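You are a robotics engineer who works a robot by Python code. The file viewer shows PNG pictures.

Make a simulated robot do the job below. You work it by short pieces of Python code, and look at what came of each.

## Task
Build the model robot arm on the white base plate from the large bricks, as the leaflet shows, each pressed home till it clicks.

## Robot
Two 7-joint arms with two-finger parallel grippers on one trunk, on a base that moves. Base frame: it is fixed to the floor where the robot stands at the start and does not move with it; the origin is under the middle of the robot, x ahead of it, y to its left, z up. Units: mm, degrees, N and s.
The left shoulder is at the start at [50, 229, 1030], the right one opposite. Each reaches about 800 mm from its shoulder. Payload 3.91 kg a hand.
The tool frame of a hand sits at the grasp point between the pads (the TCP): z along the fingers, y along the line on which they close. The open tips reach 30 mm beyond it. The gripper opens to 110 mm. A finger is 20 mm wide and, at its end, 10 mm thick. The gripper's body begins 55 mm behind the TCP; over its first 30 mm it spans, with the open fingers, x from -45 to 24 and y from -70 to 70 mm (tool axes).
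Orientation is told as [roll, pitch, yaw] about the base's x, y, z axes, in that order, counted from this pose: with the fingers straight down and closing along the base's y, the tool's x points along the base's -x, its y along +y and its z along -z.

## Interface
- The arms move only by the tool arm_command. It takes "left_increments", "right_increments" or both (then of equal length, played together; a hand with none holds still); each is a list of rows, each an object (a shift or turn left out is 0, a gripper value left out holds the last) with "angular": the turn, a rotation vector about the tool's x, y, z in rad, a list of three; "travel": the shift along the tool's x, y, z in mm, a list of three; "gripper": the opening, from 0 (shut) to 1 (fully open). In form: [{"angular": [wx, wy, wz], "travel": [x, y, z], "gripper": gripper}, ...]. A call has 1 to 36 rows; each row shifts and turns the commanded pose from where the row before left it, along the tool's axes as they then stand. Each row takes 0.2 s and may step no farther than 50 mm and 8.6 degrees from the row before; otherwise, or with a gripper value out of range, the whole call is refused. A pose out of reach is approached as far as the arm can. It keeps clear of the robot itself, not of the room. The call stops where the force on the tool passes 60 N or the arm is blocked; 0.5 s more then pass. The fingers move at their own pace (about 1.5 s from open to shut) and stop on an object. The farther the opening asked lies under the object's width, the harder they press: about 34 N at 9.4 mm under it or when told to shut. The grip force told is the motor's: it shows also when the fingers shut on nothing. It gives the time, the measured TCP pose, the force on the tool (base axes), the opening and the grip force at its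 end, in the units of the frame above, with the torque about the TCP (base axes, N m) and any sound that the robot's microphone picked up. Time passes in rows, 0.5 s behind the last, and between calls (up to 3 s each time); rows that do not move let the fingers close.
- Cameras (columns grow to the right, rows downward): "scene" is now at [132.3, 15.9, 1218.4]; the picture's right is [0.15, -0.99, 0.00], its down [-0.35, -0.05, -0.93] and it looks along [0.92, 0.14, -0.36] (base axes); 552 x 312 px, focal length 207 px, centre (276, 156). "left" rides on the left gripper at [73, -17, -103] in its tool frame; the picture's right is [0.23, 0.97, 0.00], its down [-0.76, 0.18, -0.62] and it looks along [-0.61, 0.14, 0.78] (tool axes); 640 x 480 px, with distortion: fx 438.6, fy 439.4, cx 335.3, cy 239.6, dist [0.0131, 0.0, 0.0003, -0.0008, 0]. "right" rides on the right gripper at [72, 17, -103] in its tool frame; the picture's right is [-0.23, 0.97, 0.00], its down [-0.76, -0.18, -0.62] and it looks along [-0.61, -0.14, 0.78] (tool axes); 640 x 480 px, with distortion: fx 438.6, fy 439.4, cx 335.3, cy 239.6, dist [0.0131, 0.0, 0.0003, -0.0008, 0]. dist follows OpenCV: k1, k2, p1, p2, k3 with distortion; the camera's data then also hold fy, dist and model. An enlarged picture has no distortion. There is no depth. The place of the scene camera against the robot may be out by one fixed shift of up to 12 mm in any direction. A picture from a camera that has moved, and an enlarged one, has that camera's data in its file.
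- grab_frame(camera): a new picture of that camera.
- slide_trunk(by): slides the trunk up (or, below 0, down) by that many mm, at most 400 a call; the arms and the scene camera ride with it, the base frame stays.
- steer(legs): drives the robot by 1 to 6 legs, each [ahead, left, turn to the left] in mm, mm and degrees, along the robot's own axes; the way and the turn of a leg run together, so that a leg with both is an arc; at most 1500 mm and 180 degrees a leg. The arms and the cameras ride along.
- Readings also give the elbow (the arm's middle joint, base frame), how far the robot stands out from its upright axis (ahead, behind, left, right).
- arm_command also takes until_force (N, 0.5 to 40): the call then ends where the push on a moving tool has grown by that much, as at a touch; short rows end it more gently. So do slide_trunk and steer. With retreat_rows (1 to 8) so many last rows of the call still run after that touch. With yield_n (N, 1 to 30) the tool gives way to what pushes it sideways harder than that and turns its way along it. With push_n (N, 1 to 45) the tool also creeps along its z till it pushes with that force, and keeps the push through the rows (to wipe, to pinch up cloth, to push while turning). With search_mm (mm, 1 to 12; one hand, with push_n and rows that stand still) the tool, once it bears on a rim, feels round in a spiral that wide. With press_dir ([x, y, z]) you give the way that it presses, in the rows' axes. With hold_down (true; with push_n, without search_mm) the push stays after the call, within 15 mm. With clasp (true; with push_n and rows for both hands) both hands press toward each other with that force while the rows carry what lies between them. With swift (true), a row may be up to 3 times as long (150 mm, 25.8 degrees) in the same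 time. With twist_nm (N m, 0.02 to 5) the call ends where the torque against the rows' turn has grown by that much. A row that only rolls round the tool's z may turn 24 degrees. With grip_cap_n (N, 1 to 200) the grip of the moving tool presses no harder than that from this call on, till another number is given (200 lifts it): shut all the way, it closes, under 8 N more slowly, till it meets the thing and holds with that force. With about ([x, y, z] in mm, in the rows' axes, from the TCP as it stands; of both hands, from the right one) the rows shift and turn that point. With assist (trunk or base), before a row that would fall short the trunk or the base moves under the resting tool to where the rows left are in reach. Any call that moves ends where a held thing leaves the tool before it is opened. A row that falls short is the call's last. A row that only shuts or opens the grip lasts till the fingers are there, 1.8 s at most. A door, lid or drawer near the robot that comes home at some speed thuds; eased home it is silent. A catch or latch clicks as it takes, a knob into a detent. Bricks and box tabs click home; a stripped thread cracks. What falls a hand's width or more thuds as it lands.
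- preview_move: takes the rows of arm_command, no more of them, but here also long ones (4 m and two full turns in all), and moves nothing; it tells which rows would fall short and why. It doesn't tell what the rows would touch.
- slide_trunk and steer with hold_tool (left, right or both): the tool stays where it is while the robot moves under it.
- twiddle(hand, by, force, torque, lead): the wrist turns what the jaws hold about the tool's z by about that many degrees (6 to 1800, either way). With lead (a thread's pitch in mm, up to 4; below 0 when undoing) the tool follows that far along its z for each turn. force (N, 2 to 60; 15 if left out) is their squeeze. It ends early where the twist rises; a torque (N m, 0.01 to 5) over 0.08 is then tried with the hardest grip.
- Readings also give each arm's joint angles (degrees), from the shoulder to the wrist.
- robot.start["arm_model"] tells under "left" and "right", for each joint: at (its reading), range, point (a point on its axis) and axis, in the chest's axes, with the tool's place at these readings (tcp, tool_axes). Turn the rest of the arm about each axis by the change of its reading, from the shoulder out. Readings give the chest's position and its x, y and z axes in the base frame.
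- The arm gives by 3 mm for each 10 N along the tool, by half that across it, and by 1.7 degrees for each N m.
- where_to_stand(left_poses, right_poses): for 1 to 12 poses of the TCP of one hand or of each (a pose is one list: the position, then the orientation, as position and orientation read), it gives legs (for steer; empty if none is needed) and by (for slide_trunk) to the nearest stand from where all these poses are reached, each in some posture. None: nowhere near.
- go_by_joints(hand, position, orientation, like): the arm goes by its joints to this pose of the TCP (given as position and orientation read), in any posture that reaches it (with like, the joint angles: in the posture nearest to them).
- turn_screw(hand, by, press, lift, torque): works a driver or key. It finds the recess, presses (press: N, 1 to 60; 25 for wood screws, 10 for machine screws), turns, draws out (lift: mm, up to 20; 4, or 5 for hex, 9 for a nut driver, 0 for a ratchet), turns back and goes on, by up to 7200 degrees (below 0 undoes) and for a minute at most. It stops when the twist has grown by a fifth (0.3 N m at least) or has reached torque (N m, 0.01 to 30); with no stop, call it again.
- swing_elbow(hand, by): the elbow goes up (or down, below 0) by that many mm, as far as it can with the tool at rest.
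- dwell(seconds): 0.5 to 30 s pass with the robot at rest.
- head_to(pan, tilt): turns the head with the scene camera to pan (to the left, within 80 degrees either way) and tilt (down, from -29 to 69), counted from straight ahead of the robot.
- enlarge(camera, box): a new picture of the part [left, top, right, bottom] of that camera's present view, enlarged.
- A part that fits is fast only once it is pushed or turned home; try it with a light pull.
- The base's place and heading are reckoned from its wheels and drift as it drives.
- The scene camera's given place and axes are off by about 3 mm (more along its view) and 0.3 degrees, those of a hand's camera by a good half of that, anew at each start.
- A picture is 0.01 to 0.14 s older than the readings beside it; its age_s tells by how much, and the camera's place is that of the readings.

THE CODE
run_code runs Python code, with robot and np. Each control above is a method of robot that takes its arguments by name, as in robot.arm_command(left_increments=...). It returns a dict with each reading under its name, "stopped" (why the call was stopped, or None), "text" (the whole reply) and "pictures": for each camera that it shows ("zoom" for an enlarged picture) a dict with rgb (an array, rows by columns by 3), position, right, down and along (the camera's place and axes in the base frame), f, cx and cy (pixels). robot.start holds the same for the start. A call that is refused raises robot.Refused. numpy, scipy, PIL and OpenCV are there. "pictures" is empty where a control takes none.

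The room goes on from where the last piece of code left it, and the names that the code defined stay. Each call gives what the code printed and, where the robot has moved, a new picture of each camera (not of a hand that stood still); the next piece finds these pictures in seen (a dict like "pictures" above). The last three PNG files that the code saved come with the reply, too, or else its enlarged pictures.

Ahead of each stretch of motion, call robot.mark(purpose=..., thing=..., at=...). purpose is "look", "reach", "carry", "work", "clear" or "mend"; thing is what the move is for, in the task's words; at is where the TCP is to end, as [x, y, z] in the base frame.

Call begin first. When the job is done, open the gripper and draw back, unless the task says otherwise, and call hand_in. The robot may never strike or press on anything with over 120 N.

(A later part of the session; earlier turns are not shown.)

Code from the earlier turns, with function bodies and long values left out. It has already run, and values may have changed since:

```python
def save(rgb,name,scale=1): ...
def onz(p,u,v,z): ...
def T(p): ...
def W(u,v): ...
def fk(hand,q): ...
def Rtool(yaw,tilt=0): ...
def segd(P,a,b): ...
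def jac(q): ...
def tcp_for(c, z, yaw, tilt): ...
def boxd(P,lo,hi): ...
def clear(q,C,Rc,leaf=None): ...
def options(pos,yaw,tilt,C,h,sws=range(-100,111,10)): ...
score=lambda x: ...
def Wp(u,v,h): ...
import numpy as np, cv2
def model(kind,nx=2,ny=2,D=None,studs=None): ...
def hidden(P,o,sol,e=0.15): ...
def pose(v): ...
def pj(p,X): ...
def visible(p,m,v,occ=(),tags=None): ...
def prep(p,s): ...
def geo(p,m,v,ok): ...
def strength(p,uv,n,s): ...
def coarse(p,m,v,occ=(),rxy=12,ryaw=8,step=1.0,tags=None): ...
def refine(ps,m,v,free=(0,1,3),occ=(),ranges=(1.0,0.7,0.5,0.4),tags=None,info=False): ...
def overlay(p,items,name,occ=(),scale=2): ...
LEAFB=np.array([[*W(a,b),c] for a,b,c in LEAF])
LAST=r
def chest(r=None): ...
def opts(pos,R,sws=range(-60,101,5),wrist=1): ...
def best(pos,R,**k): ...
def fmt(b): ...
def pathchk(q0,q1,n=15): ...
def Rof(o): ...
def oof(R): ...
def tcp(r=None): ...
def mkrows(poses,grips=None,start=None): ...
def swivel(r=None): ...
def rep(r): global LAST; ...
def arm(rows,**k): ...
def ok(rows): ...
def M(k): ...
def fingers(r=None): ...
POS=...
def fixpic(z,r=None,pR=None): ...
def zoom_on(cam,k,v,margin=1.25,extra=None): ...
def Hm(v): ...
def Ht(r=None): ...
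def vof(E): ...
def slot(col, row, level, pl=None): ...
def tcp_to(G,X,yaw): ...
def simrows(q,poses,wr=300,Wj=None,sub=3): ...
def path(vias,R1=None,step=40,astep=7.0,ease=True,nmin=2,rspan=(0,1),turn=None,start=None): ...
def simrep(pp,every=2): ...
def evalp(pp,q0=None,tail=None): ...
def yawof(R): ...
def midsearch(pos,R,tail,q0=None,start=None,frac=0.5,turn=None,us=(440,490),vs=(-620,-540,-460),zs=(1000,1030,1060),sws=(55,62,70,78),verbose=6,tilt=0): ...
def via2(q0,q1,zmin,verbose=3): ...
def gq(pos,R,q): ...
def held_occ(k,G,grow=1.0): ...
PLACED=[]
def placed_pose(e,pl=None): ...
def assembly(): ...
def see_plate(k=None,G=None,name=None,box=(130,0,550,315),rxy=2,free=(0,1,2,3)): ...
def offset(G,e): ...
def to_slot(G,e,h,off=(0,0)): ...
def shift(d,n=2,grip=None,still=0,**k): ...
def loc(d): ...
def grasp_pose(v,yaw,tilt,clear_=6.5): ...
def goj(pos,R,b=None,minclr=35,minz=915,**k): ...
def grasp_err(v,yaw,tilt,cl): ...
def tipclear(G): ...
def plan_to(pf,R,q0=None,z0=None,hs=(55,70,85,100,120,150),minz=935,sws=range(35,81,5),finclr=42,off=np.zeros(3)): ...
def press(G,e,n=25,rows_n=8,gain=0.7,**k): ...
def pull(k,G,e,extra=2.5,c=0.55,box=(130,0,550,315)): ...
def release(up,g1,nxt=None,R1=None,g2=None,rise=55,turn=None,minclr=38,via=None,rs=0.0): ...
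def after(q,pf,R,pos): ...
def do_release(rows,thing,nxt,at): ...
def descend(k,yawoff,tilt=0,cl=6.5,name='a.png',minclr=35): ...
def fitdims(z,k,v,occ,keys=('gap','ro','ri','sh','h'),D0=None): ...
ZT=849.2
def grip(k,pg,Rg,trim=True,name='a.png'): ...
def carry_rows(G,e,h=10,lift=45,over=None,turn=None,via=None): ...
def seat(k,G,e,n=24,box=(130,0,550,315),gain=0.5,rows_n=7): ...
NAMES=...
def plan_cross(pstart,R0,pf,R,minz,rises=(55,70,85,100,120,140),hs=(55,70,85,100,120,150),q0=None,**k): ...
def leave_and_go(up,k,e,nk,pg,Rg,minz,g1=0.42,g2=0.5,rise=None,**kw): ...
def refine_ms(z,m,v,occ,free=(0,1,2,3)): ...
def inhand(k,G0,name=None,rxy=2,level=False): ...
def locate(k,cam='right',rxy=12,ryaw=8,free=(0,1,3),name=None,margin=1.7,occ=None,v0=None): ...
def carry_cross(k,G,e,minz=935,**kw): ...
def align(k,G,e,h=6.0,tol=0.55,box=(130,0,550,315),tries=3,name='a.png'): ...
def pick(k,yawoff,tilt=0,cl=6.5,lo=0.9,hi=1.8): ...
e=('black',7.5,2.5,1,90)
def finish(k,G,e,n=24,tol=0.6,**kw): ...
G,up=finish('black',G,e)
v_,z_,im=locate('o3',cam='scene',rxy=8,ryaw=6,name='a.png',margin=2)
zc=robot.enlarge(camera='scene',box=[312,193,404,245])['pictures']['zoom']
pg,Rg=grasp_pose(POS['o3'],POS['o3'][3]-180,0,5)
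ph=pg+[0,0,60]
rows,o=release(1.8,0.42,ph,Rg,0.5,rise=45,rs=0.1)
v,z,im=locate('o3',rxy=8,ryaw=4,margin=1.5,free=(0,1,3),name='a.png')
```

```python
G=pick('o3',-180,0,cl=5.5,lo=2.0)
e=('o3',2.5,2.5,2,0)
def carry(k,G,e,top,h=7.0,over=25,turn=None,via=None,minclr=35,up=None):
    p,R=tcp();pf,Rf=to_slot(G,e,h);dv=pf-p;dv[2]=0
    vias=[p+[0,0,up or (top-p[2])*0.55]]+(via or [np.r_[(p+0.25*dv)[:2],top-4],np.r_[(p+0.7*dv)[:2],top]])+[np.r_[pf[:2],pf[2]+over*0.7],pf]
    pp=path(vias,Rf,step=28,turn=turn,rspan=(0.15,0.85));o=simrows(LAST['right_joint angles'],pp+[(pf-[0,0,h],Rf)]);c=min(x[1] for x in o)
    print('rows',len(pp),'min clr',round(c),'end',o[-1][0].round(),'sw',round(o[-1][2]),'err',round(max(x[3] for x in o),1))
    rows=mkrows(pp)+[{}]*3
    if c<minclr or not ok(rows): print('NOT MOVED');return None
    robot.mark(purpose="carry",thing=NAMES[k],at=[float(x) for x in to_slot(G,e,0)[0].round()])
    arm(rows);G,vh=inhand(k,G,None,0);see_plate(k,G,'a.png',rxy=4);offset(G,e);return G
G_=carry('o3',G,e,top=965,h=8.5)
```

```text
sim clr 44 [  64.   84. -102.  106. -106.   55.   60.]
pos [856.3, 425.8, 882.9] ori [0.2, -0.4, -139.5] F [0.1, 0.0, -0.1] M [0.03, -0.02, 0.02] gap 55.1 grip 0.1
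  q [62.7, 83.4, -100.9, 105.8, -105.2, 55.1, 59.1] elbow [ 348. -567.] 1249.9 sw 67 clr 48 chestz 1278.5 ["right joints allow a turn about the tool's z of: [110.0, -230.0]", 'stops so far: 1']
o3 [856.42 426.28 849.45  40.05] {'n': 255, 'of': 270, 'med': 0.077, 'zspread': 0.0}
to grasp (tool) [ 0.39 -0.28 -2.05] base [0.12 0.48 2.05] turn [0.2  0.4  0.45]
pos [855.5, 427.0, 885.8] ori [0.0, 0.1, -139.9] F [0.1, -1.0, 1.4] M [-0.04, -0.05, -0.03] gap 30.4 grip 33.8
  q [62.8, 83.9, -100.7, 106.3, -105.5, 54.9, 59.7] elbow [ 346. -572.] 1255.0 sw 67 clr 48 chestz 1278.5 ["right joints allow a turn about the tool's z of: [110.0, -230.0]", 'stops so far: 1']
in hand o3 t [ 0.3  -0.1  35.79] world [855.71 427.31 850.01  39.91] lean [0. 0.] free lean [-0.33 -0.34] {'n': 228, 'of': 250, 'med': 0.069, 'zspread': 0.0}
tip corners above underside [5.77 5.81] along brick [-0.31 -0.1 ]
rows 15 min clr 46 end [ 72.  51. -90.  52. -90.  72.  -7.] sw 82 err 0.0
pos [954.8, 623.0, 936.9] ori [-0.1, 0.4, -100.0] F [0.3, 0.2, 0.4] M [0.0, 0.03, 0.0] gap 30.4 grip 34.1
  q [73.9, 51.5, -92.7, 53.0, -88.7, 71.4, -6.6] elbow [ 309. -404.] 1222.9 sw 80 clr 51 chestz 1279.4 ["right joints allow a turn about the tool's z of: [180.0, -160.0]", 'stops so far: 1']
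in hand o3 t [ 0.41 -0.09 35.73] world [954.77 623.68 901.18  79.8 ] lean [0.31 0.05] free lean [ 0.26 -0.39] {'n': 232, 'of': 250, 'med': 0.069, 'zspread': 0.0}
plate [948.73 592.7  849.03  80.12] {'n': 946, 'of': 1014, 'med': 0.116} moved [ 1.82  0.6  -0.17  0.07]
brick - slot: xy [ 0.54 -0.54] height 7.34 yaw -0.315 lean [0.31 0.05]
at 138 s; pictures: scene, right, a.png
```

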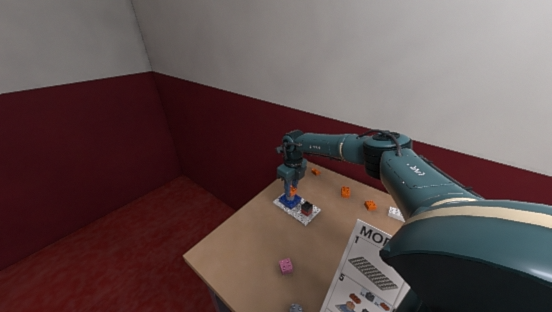

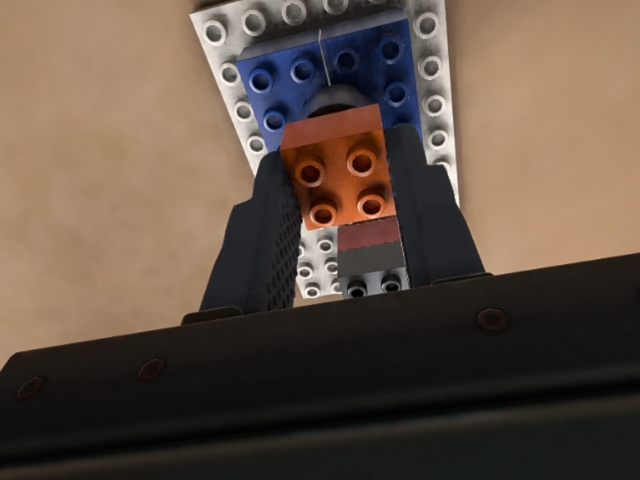

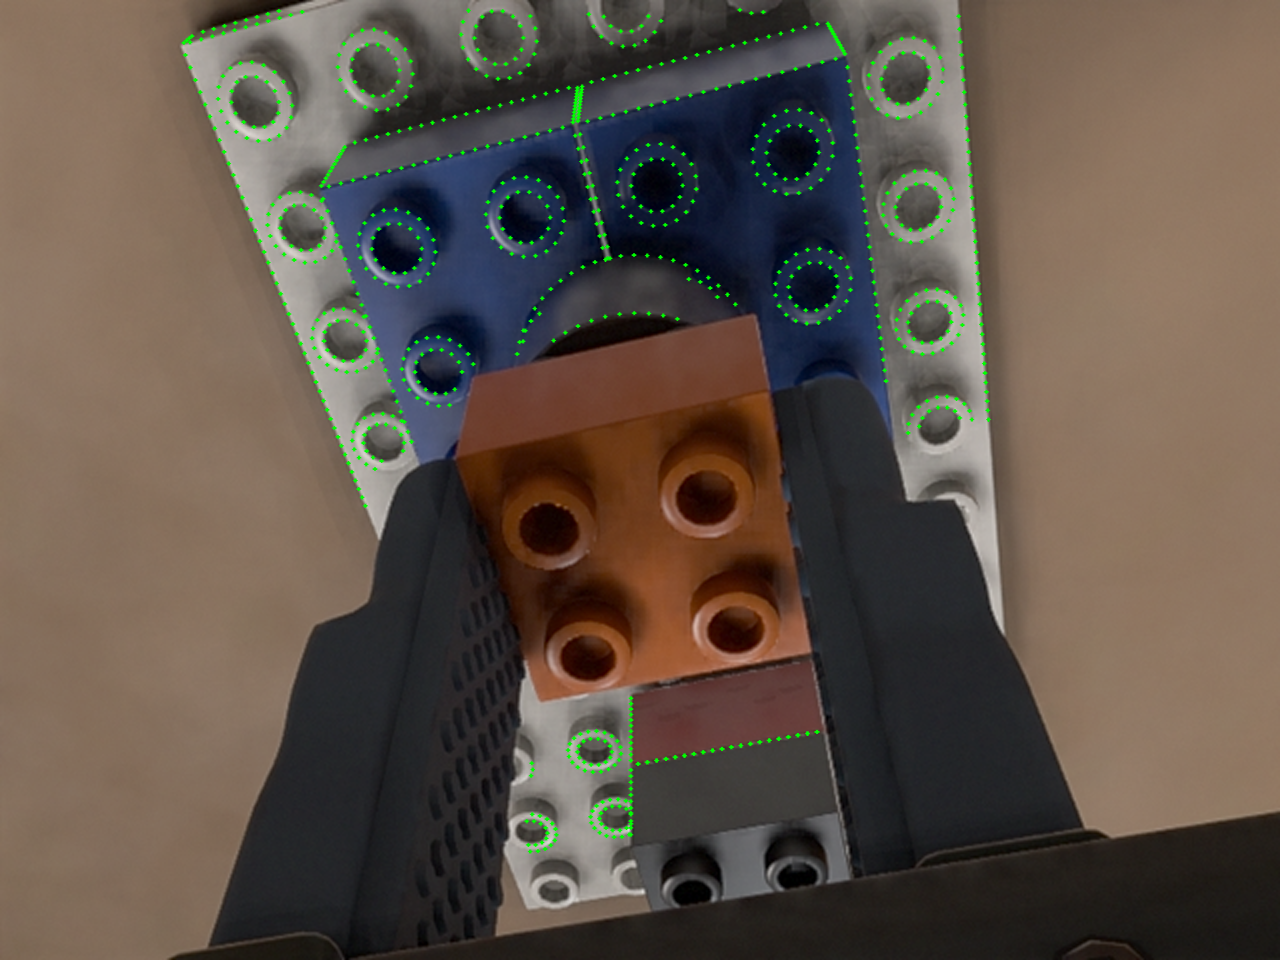

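```python
G=G_
def see_plate(k=None,G=None,name=None,box=(130,0,550,315),rxy=2,free=(0,1,2,3)):
    occ=fingers()+(held_occ(k,G) if k else []);m=assembly()
    z=fixpic(robot.enlarge(camera='right',box=list(box))['pictures']['zoom'])
    v=coarse(z,m,POS['plate'],occ,rxy,2 if rxy>3 else 0,0.5 if rxy<=3 else 1) if rxy else POS['plate']
    v,s=refine(z,m,v,free,occ,ranges=(1.0,.8,.6,.5,.4));v6,s6=refine(z,m,np.r_[v,0,0],(0,1,2,3,4,5),occ,ranges=(.5,.4,.4))
    if name: overlay(z,[(m,v6)],name,occ)
    if k and np.abs(v6[4:]).max()<1.2:
        dd=slot(e[1],e[2],e[3],v6)-slot(e[1],e[2],e[3],v6[:4]);v=v6[:4].copy();v[:3]+=dd
    print('plate',v.round(2),'lean',v6[4:].round(2),s6,'moved',(v-POS['plate']).round(2));POS['plate']=v
    return v,z
see_plate('o3',G,rxy=0)
G,up=finish('o3',G,e);print(up)
```

```text
plate [948.74 592.61 849.07  80.11] lean [0.2 0. ] {'n': 944, 'of': 1013, 'med': 0.105} moved [ 0.01 -0.08  0.03 -0.01]
brick - slot: xy [ 0.53 -0.46] height 7.31 yaw -0.305 lean [0.31 0.05]
pos [953.8, 623.3, 937.2] ori [-0.1, 0.3, -100.0] F [0.2, 0.0, 1.0] M [0.02, -0.01, 0.02] gap 30.4 grip 34.4
  q [73.8, 51.3, -92.7, 52.7, -88.7, 71.3, -6.6] elbow [ 309. -402.] 1222.5 sw 80 clr 51 chestz 1279.4 ["right joints allow a turn about the tool's z of: [180.0, -160.0]", 'stops so far: 1']
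plate [948.42 592.01 850.42  80.12] lean [0.12 0.03] {'n': 959, 'of': 1033, 'med': 0.099} moved [-0.32 -0.6   1.36  0.02]
brick - slot: xy [-0.15  0.38] height 6.25 yaw -0.325 lean [0.21 0.06]
pos [954.8, 624.8, 929.7] ori [0.0, 0.4, -100.1] F [-1.6, -4.0, 23.2] M [-0.23, 0.05, 0.04] gap 30.4 grip 33.9
  q [72.7, 50.1, -92.4, 50.4, -88.4, 70.7, -7.7] elbow [ 306. -402.] 1210.0 sw 80 clr 48 chestz 1280.3 ["right joints allow a turn about the tool's z of: [180.0, -160.0]", 'heard: click', 'stops so far: 1']
in hand o3 t [ 0.39 -0.11 35.75] world [954.81 625.45 893.95  79.68] lean [ 0.3  -0.05] free lean [ 0.16 -0.48] {'n': 232, 'of': 250, 'med': 0.069, 'zspread': 0.0}
plate [949.38 593.78 848.99  80.04] lean [ 0.11 -0.02] {'n': 958, 'of': 1033, 'med': 0.108} moved [ 0.96  1.77 -1.43 -0.08]
brick - slot: xy [-0.11  0.15] height 0.16 yaw -0.36 lean [ 0.3  -0.05]
clicked True
pos [953.8, 623.3, 932.5] ori [-0.1, 0.4, -100.0] F [0.4, 0.3, -0.8] M [0.04, -0.03, 0.0] gap 30.4 grip 34.0
  q [73.2, 50.9, -92.4, 52.0, -88.7, 70.9, -7.0] elbow [ 307. -402.] 1217.2 sw 80 clr 49 chestz 1279.3 ["right joints allow a turn about the tool's z of: [180.0, -160.0]", 'stops so far: 1']
plate [948.37 592.27 851.74  80.13] lean [0.17 0.07] {'n': 962, 'of': 1033, 'med': 0.108} moved [ 0.07 -0.03 -0.05 -0.01]
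brick - slot: xy [-0.11  0.16] height 0.21 yaw -0.35 lean [0.31 0.05]
rose 2.8 mean F [-0.27, -0.56, -0.75]
2.9431109378811016
at 142 s; pictures: scene, right, a.png
```

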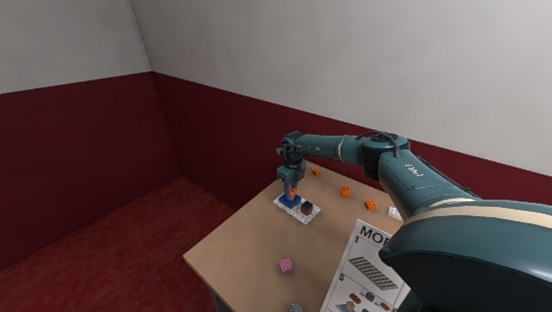

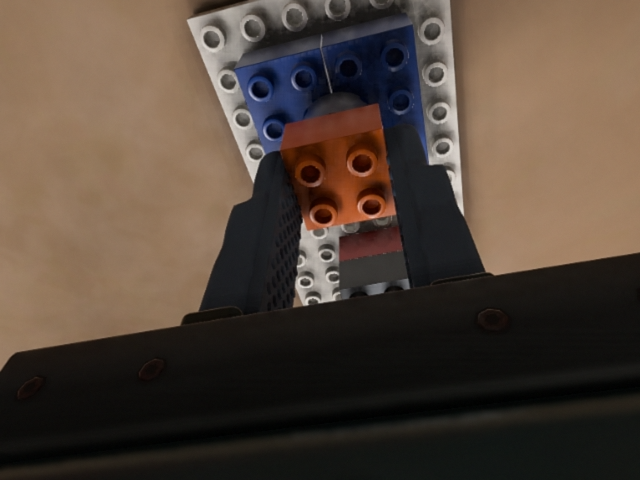

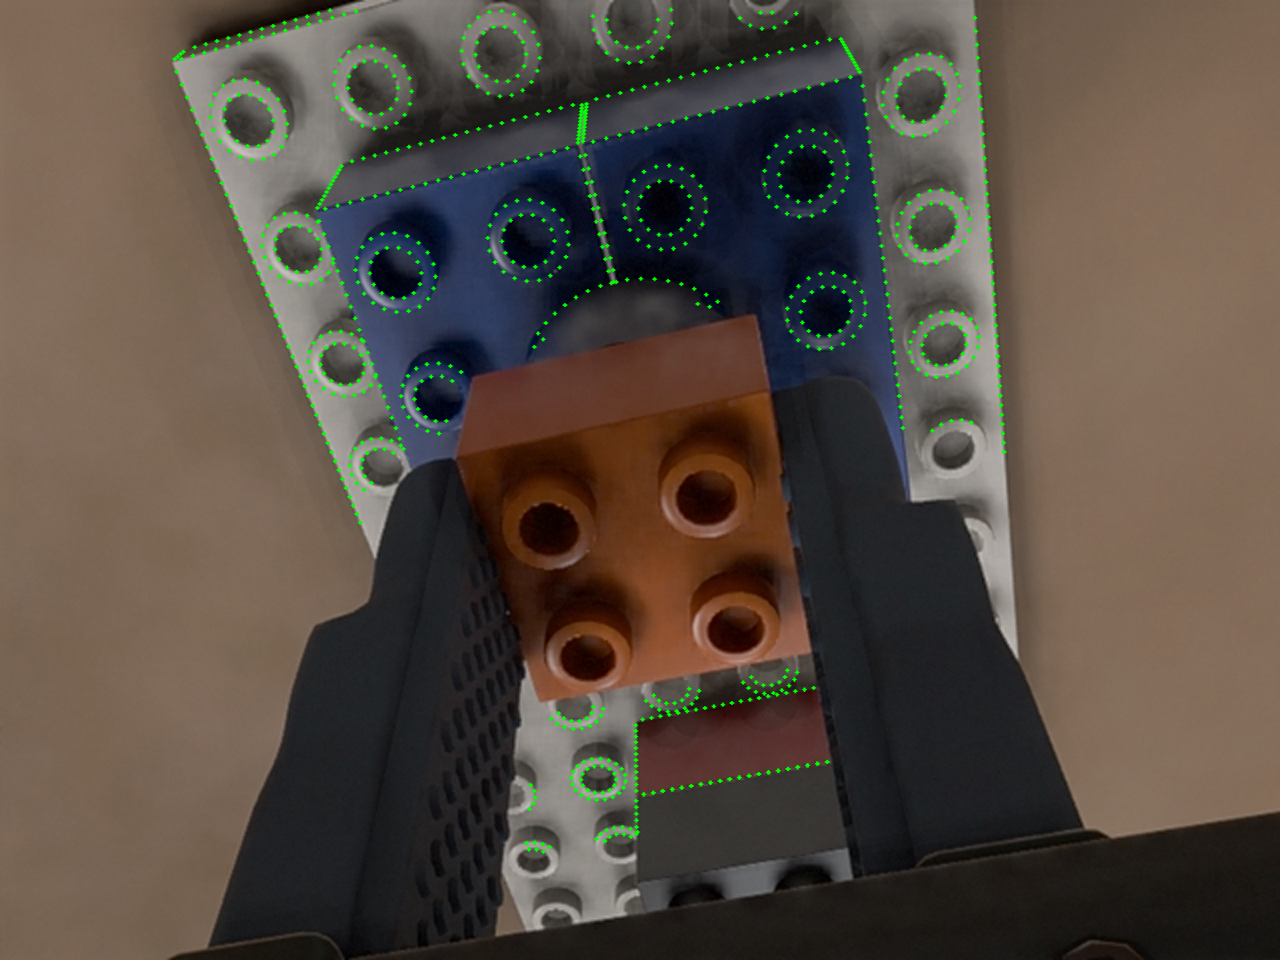

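```python
zc=robot.enlarge(camera='scene',box=[268,260,360,312])['pictures']['zoom'];zc['position']=zc['position']+[5,1.6,0]
v=coarse(zc,M('round1'),POS['round1'],[],10,10);v,s=refine(zc,M('round1'),v,(0,1,3));print(v.round(1),T(v),s);POS['round1']=v;overlay(zc,[(M('round1'),v)],'a.png')
im=cv2.imread('a.png')
for a,b,c in [(69+141*s,-403,850+268*s) for s in np.linspace(0,0.6,10)]:
    q=pj(zc,np.array([[*W(a,b),c]]))[0]*2;cv2.circle(im,(int(q[0]),int(q[1])),4,(0,0,255),-1)
cv2.imwrite('a.png',im)
def parts(q):
    C,Rc=chest();p,R,pts,_=fk('right',q);P=(LEAFB-C)@Rc;Pt=(P-p)@R
    return dict(up=round(segd(P,pts[1],pts[3])),fore=round(segd(P,pts[3],pts[5])),wrist=round(segd(P,pts[5],p-120*R[:,2])),body=round(boxd(Pt,[-47,-72,-125],[30,72,-55])),fing=round(boxd(Pt,[-12,-45,-55],[12,45,30])))
for yaw in (-64,-80,-95,-110):
    for tilt in (15,22,30):
        pg,Rg=grasp_pose(v,yaw-4.3,tilt,4.5);b=best(pg,Rg)
        print(yaw,tilt,fmt(b),parts(b[1]) if b else None)
```

```text
[638.6 421.9 849.2  20.5] [  90. -352.] {'n': 84, 'of': 89, 'med': 0.105}
-64 15 sw 60 q [  90.   42. -140.  124. -109.   61.   46.] marg 7 clr 27 sv 0.36 {'up': 152, 'fore': 85, 'wrist': 97, 'body': 23, 'fing': 14}
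-64 22 sw 60 q [  89.   38. -138.  120. -100.   65.   43.] marg 9 clr 39 sv 0.39 {'up': 149, 'fore': 102, 'wrist': 112, 'body': 35, 'fing': 14}
-64 30 sw 65 q [  84.   36. -131.  114.  -94.   74.   38.] marg 16 clr 40 sv 0.44 {'up': 131, 'fore': 104, 'wrist': 127, 'body': 47, 'fing': 15}
-80 15 sw 60 q [  91.   45. -139.  123. -105.   58.   56.] marg 8 clr 21 sv 0.35 {'up': 153, 'fore': 79, 'wrist': 95, 'body': 19, 'fing': 22}
-80 22 sw 60 q [  90.   42. -137.  118.  -95.   62.   50.] marg 10 clr 35 sv 0.38 {'up': 150, 'fore': 93, 'wrist': 108, 'body': 30, 'fing': 22}
-80 30 sw 60 q [  88.   38. -135.  112.  -85.   67.   45.] marg 12 clr 48 sv 0.41 {'up': 143, 'fore': 106, 'wrist': 123, 'body': 43, 'fing': 23}
-95 15 sw 55 q [  95.   45. -144.  123. -101.   51.   67.] marg 3 clr 23 sv 0.31 {'up': 163, 'fore': 81, 'wrist': 90, 'body': 11, 'fing': 27}
-95 22 sw 55 q [  93.   42. -142.  117.  -89.   54.   58.] marg 5 clr 35 sv 0.34 {'up': 160, 'fore': 93, 'wrist': 103, 'body': 22, 'fing': 27}
-95 30 sw 55 q [  91.   40. -140.  111.  -78.   60.   50.] marg 7 clr 46 sv 0.38 {'up': 154, 'fore': 104, 'wrist': 118, 'body': 35, 'fing': 26}
-110 15 sw 55 q [  95.   48. -145.  122. -100.   48.   78.] marg 2 clr 13 sv 0.30 {'up': 163, 'fore': 71, 'wrist': 84, 'body': 0, 'fing': 28}
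-110 22 sw 55 q [  94.   46. -143.  117.  -87.   51.   67.] marg 4 clr 23 sv 0.32 {'up': 160, 'fore': 81, 'wrist': 95, 'body': 11, 'fing': 28}
-110 30 sw 55 q [  91.   45. -140.  110.  -74.   56.   56.] marg 7 clr 32 sv 0.36 {'up': 154, 'fore': 90, 'wrist': 109, 'body': 23, 'fing': 27}
at 142 s; pictures: a.png
```

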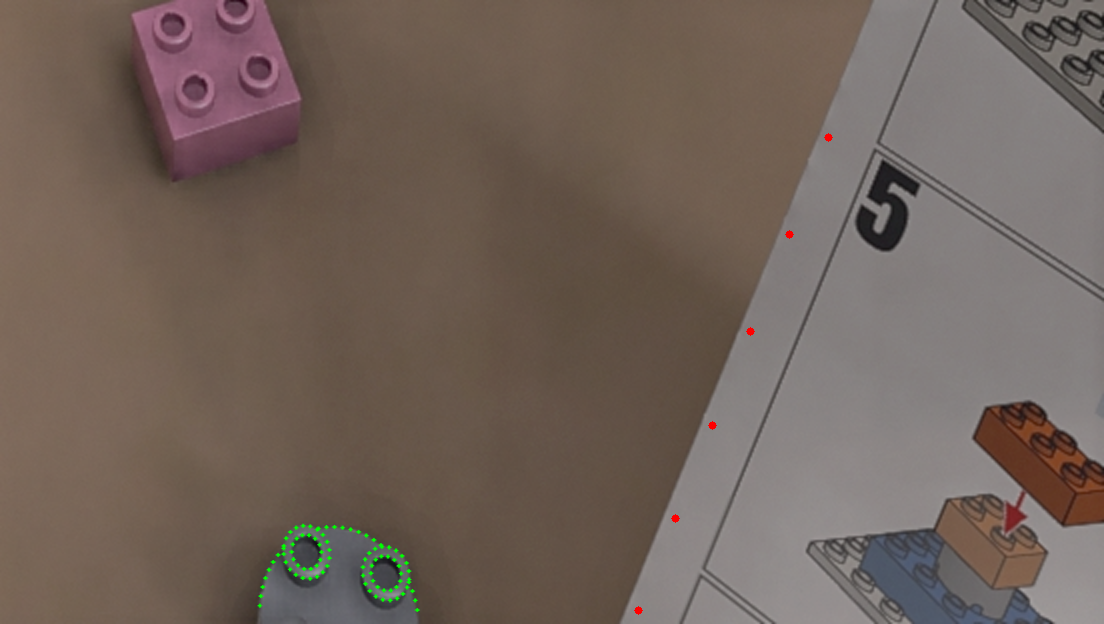

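```python
pg,Rg=grasp_pose(POS['round1'],POS['round1'][3]-90,22,5.0)
ph=pg-65*Rg[:,2]
p,R=tcp();q1=simrows(LAST['right_joint angles'],[(p+[0,0,45],R)])[-1][0]
for b in opts(ph,Rg,sws=range(55,80,5)):
    c,o=pathchk(q1,b[1]);dn=simrows(b[1],[(ph+(pg-ph)*s,Rg) for s in(.33,.66,1)])[-1]
    print(fmt(b),{k:float(x) for k,x in c.items()},'down',dn[0].round(),parts(dn[0]))
rows,o=release(2.6,0.42,ph,Rg,0.44,rise=45,rs=0.1,via=[np.r_[W(230,-210),985]]);after(o[-1][0],pg,Rg,ph)
full=rows+mkrows([(pg,Rg)],start=(ph,Rg));print(robot.preview_move(right_increments=full)['text'])
print([parts(x[0]) for x in o[-6::2]],parts(simrows(o[-1][0],[(pg,Rg)])[-1][0]))
```

```text
sw 55 q [ 104.   34. -141.  123.  -87.   64.   41.] marg 6 clr 77 sv 0.39 {'minclr': 64.0, 'minz': 942.0, 'maxz': 978.0, 'dev': 106.0, 'maxu': 389.0} down [  95.   33. -145.  120.  -96.   58.   44.] {'up': 167, 'fore': 120, 'wrist': 112, 'body': 35, 'fing': 15}
sw 60 q [ 100.   37. -136.  123.  -89.   68.   41.] marg 11 clr 77 sv 0.41 {'minclr': 64.0, 'minz': 942.0, 'maxz': 978.0, 'dev': 95.0, 'maxu': 389.0} down [  92.   36. -141.  120.  -98.   62.   44.] {'up': 155, 'fore': 108, 'wrist': 112, 'body': 35, 'fing': 15}
sw 65 q [  96.   40. -131.  123.  -91.   72.   41.] marg 16 clr 76 sv 0.44 {'minclr': 64.0, 'minz': 942.0, 'maxz': 978.0, 'dev': 85.0, 'maxu': 389.0} down [  88.   39. -136.  120. -100.   67.   43.] {'up': 144, 'fore': 96, 'wrist': 112, 'body': 35, 'fing': 15}
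sw 70 q [  91.   43. -126.  123.  -93.   77.   41.] marg 21 clr 64 sv 0.46 {'minclr': 64.0, 'minz': 941.0, 'maxz': 978.0, 'dev': 76.0, 'maxu': 389.0} down [  84.   42. -130.  120. -103.   71.   42.] {'up': 133, 'fore': 83, 'wrist': 112, 'body': 35, 'fing': 15}
sw 75 q [  86.   45. -120.  123.  -96.   81.   40.] marg 27 clr 51 sv 0.47 {'minclr': 51.0, 'minz': 940.0, 'maxz': 978.0, 'dev': 68.0, 'maxu': 389.0} down [  79.   45. -124.  120. -105.   75.   41.] {'up': 121, 'fore': 70, 'wrist': 112, 'body': 35, 'fing': 15}
rows 24 min clr 19 end [  73.   49. -104.  123. -101.   91.   39.] sw 86
  then down: [  66.   49. -109.  120. -110.   85.   38.] clr -19 sw 84
every row is in reach
[{'up': 134, 'fore': 103, 'wrist': 165, 'body': 95, 'fing': 92}, {'up': 127, 'fore': 90, 'wrist': 157, 'body': 82, 'fing': 71}, {'up': 117, 'fore': 81, 'wrist': 153, 'body': 74, 'fing': 57}] {'up': 95, 'fore': 39, 'wrist': 112, 'body': 35, 'fing': 15}
at 142 s; pictures: scene
```

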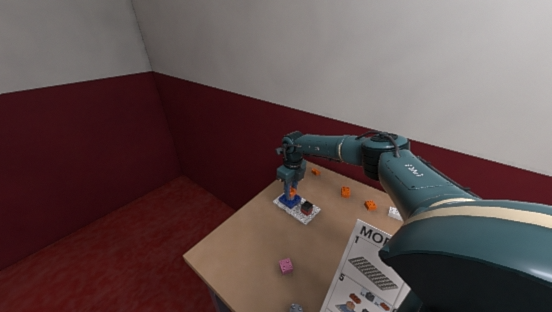

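```python
rows,o=release(2.6,0.42,None,None,0.44,rise=48);assert ok(rows)
robot.mark(purpose="clear",thing="orange 2x2 brick",at=[float(x) for x in (tcp()[0]+[0,0,45]).round()]);arm(rows);PLACED.append(e);POS['plate'][2]=ZT
see_plate(name='b.png',rxy=3)
b=opts(ph,Rg,sws=[57])[0];o=pathchk(LAST['right_joint angles'],b[1])[1];print([(T(x).tolist(),round(x[2])) for x in o[::2]])
assert o[:5,2].min()>955
robot.mark(purpose="reach",thing="second grey round brick",at=[float(x) for x in pg.round()])
r=goj(ph,Rg,b,minz=930);print(parts(LAST['right_joint angles']))
v,z,im=locate('round1',rxy=6,ryaw=8,margin=1.6,free=(0,1,3),name='a.png');POS['round1']=v;print(T(v))
```

```text
rows 7 min clr 48 end [ 78.  54. -92.  57. -89.  76.  -5.] sw 83
pos [954.0, 623.6, 978.9] ori [-0.4, 0.1, -100.0] F [-0.7, -0.4, -0.1] M [0.0, 0.0, 0.02] gap 48.6 grip 0.0
  q [78.0, 53.8, -91.5, 56.6, -89.3, 76.5, -5.3] elbow [ 312. -409.] 1238.8 sw 83 clr 64 chestz 1279.4 ["right joints allow a turn about the tool's z of: [170.0, -160.0]", 'stops so far: 1']
plate [948.1  592.28 849.51  80.13] lean [ 0.03 -0.03] {'n': 2018, 'of': 2245, 'med': 0.118} moved [-0.27  0.01  0.31  0.  ]
[([389.0, -127.0], 979), ([322.0, -110.0], 974), ([257.0, -110.0], 967), ([198.0, -128.0], 959), ([149.0, -160.0], 951), ([112.0, -206.0], 945), ([88.0, -261.0], 942), ([77.0, -323.0], 946)]
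sw 57 q [ 102.   35. -139.  123.  -88.   65.   41.] marg 8 clr 77 sv 0.40 {'minclr': 64.0, 'minz': 942.0, 'maxz': 979.0, 'dev': 102.0, 'maxu': 389.0}
pos [627.2, 451.8, 946.9] ori [0.1, -21.8, -69.3] F [0.6, 0.0, -0.2] M [-0.01, 0.01, -0.02] gap 48.6 grip 0.0
  q [99.6, 36.6, -136.3, 123.1, -89.5, 67.6, 41.4] elbow [ 267. -337.] 1311.6 sw 60 clr 77 chestz 1282.0 ['stops so far: 1']
{'up': 184, 'fore': 146, 'wrist': 152, 'body': 71, 'fing': 52}
round1 [639.37 421.54 849.2   20.34] {'n': 189, 'of': 215, 'med': 0.066}
[  91. -353.]
at 147 s; pictures: scene, right, b.png, a.png
```

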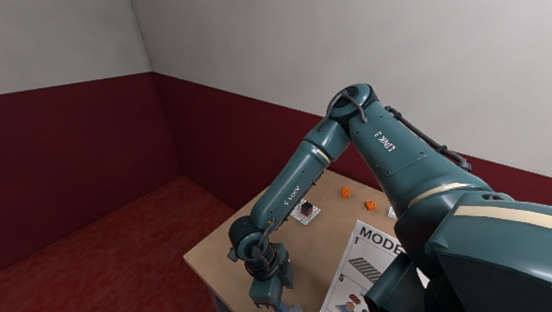

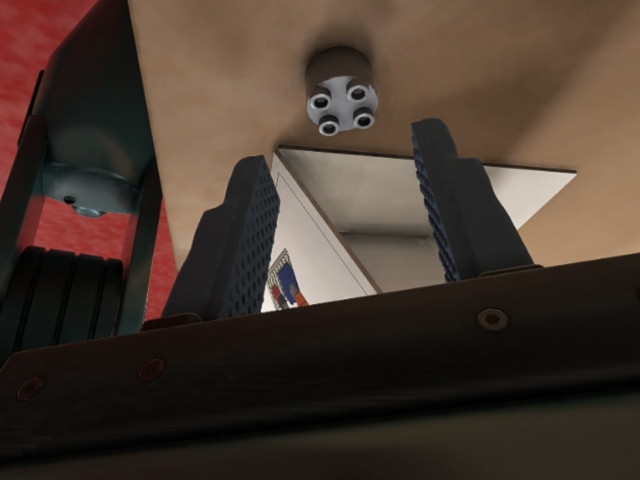

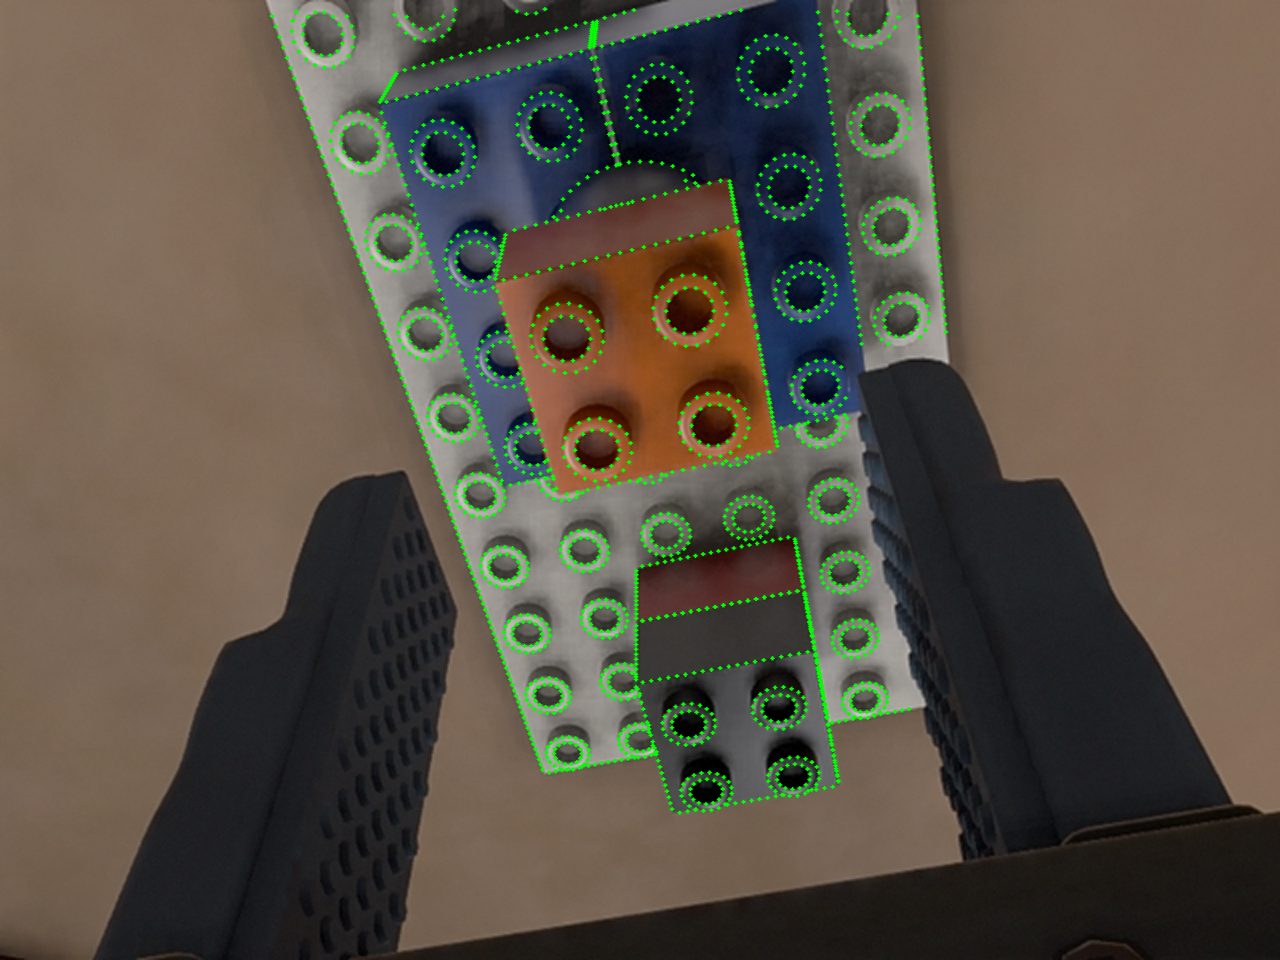

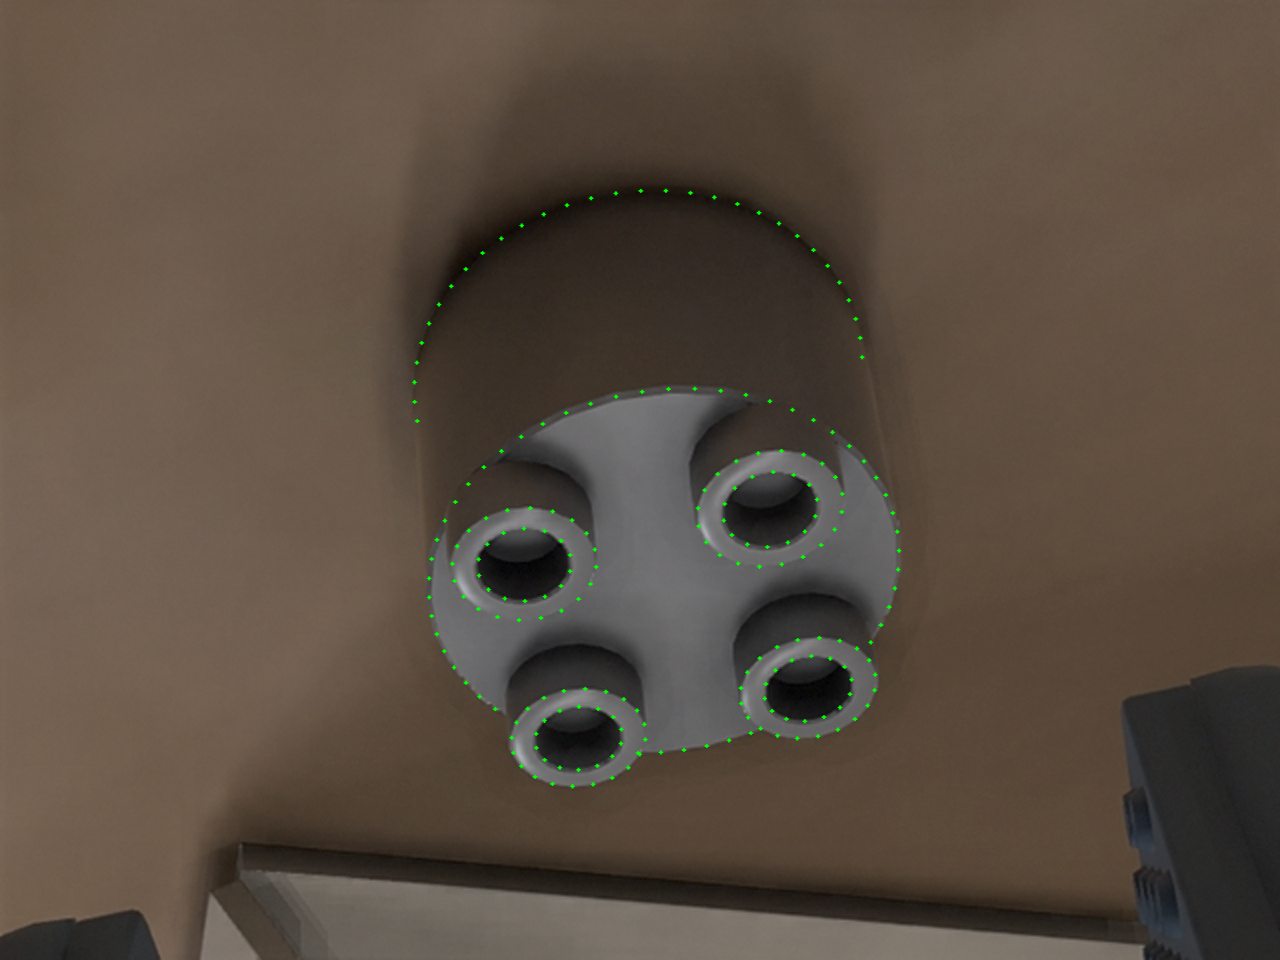

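```python
pr=fixpic(robot.grab_frame(camera='right')['pictures']['right'])
print('foot',T(onz(pr,278,145,849.2)),T(onz(pr,577,172,849.2)))
pg,Rg=grasp_pose(POS['round1'],POS['round1'][3]-90,22,5.0)
print(parts(simrows(LAST['right_joint angles'],path([pg],Rg,step=22))[-1][0]))
G=pick('round1',-90,22,cl=5.0,lo=2.0);print(parts(LAST['right_joint angles']))
```

```text
foot [  69. -402.] [ 262. -403.]
{'up': 157, 'fore': 109, 'wrist': 111, 'body': 34, 'fing': 15}
sim clr 40 [  91.   36. -141.  119.  -99.   62.   44.]
pos [637.3, 427.8, 884.2] ori [-0.1, -22.2, -69.9] F [0.1, 0.5, 0.8] M [-0.02, 0.0, -0.02] gap 48.6 grip 0.0
  q [81.9, 43.1, -128.5, 119.1, -103.2, 71.8, 41.7] elbow [ 288. -364.] 1233.8 sw 69 clr 20 chestz 1280.2 ["right joints allow a turn about the tool's z of: [130.0, -210.0]", 'stops so far: 1']
round1 [639.7  419.95 848.74  20.37] {'n': 194, 'of': 212, 'med': 0.083, 'zspread': 0.0}
to grasp (tool) [-0.66 -0.48 -0.92] base [-0.36 -0.42  1.1 ] turn [-0.2   0.2  -0.25]
pos [637.4, 427.8, 884.3] ori [0.0, -22.0, -69.9] F [0.0, -0.2, 0.4] M [0.03, 0.01, 0.04] gap 30.5 grip 34.2
  q [82.0, 43.1, -128.6, 119.1, -103.2, 71.7, 41.7] elbow [ 288. -364.] 1233.8 sw 69 clr 20 chestz 1280.1 ["right joints allow a turn about the tool's z of: [130.0, -210.0]", 'stops so far: 1']
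in hand round1 t [ 5.67 -0.28 36.05] world [639.97 419.96 848.75  20.42] lean [0. 0.] free lean [ 0.09 -0.03] {'n': 186, 'of': 212, 'med': 0.063, 'zspread': 0.0}
tip corners above underside [11.48  3.99] along brick [ 0.26 -2.99]
{'up': 129, 'fore': 78, 'wrist': 110, 'body': 33, 'fing': 14}
at 149 s; pictures: scene, right, a.png
```

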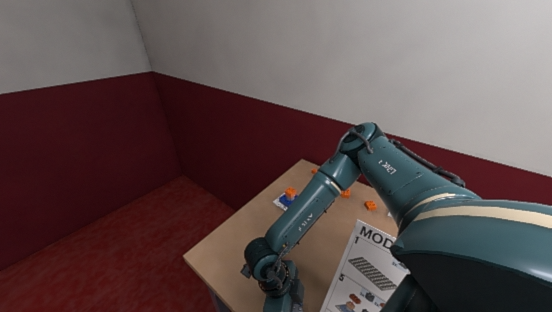

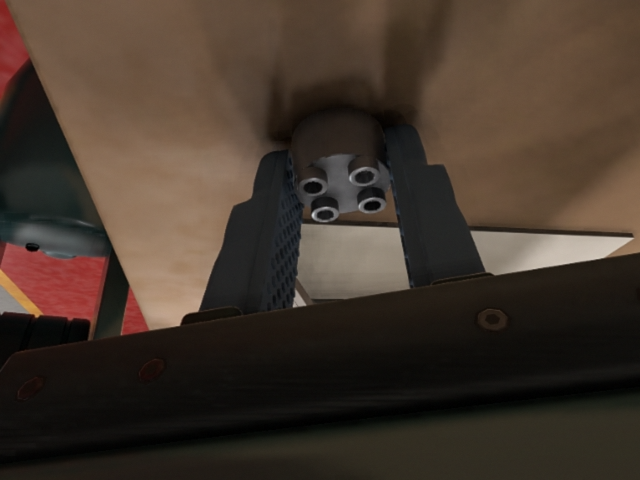

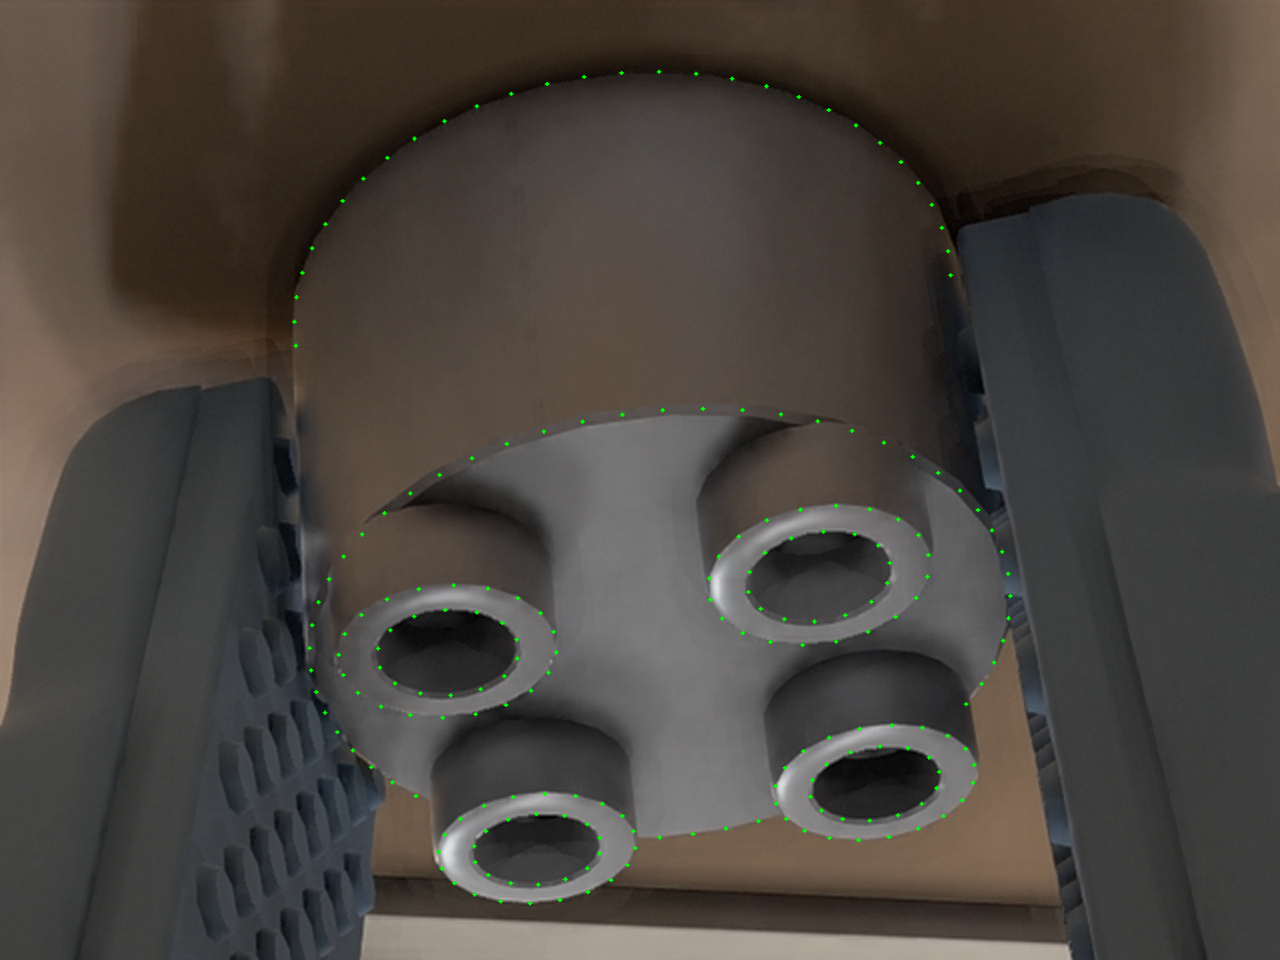

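```python
e=('round1',7.5,2.5,2,-90)
pf,Rf=to_slot(G,e,0);print(oof(Rf),T(pf),fmt(best(pf,Rf)))
robot.mark(purpose="carry",thing="second grey round brick",at=[float(t) for t in pf.round()])
p,R=tcp();rows=mkrows(path([p-95*R[:,2]],R,step=35));assert ok(rows);arm(rows)
pos,b=plan_to(pf,Rf,minz=955,hs=(35,45,55,70,85))
o=pathchk(LAST['right_joint angles'],b[1])[1];print(fmt(b),[(T(x).tolist(),round(x[2])) for x in o])
```

```text
[   0.          -22.         -100.18740127] [ 383. -199.] sw 50 q [  88.   45. -131.   49.  -64.   79.  -10.] marg 16 clr 77 sv 0.23
pos [624.3, 460.6, 973.0] ori [0.0, -22.0, -69.9] F [1.0, 0.0, -0.5] M [-0.03, 0.03, 0.01] gap 30.3 grip 33.3
  q [89.7, 44.9, -117.2, 123.9, -90.9, 84.0, 40.5] elbow [ 292. -368.] 1267.6 sw 76 clr 70 chestz 1279.3 ["right joints allow a turn about the tool's z of: [130.0, -210.0]", 'stops so far: 1']
hover 35 final q [  76.   49. -102.   50.  -85.   89.   -7.] clr 51
sw 75 q [  80.   52. -102.   54.  -86.   92.   -6.] marg 23 clr 65 sv 0.27 [([73.0, -313.0], 974), ([88.0, -291.0], 969), ([104.0, -271.0], 965), ([122.0, -253.0], 962), ([142.0, -236.0], 960), ([163.0, -222.0], 958), ([185.0, -210.0], 957), ([209.0, -200.0], 957), ([233.0, -192.0], 957), ([258.0, -187.0], 957), ([283.0, -185.0], 958), ([308.0, -185.0], 959), ([333.0, -187.0], 961), ([358.0, -192.0], 963), ([383.0, -199.0], 965)]
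at 150 s; pictures: scene, right
```

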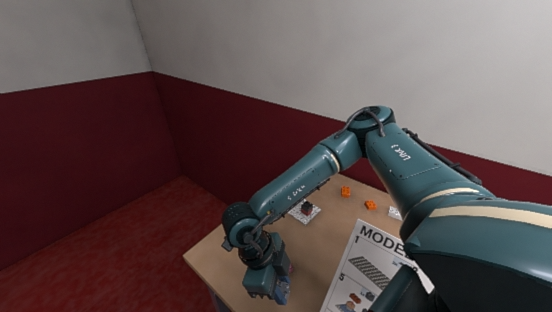

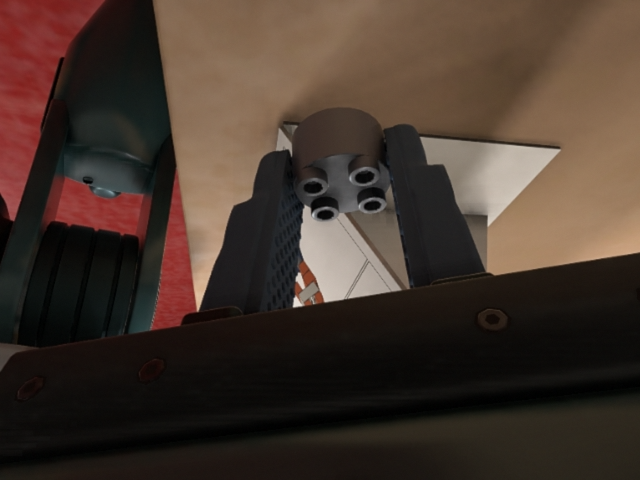

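```python
r=goj(pos,Rf,b,minz=950)
G,vh=inhand('round1',G,None,0);see_plate('round1',G,'a.png',rxy=4);offset(G,e)
```

```text
sw 75 q [  80.   52. -102.   54.  -86.   92.   -6.] marg 23 clr 65 sv 0.27 {'minclr': 65.0, 'minz': 957.0, 'maxz': 974.0, 'dev': 60.0, 'maxu': 383.0}
pos [941.9, 553.5, 964.8] ori [-0.2, -22.0, -100.2] F [-0.5, 0.0, -0.3] M [0.01, 0.01, 0.04] gap 30.3 grip 33.5
  q [80.0, 51.8, -102.3, 53.8, -85.1, 92.0, -6.1] elbow [ 310. -402.] 1240.7 sw 74 clr 66 chestz 1280.3 ['stops so far: 1']
in hand round1 t [ 5.63 -0.22 36.1 ] world [940.09 545.39 929.23 -10.01] lean [0.03 0.18] free lean [-0.02  0.01] {'n': 185, 'of': 209, 'med': 0.085, 'zspread': 0.0}
plate [948.3  593.58 849.44  80.16] lean [ 0.12 -0.24] {'n': 658, 'of': 700, 'med': 0.09} moved [ 0.21  1.3  -0.06  0.02]
brick - slot: xy [-0.01 -0.9 ] height 34.98 yaw -0.165 lean [0.03 0.18]
at 153 s; pictures: scene, right, a.png
```

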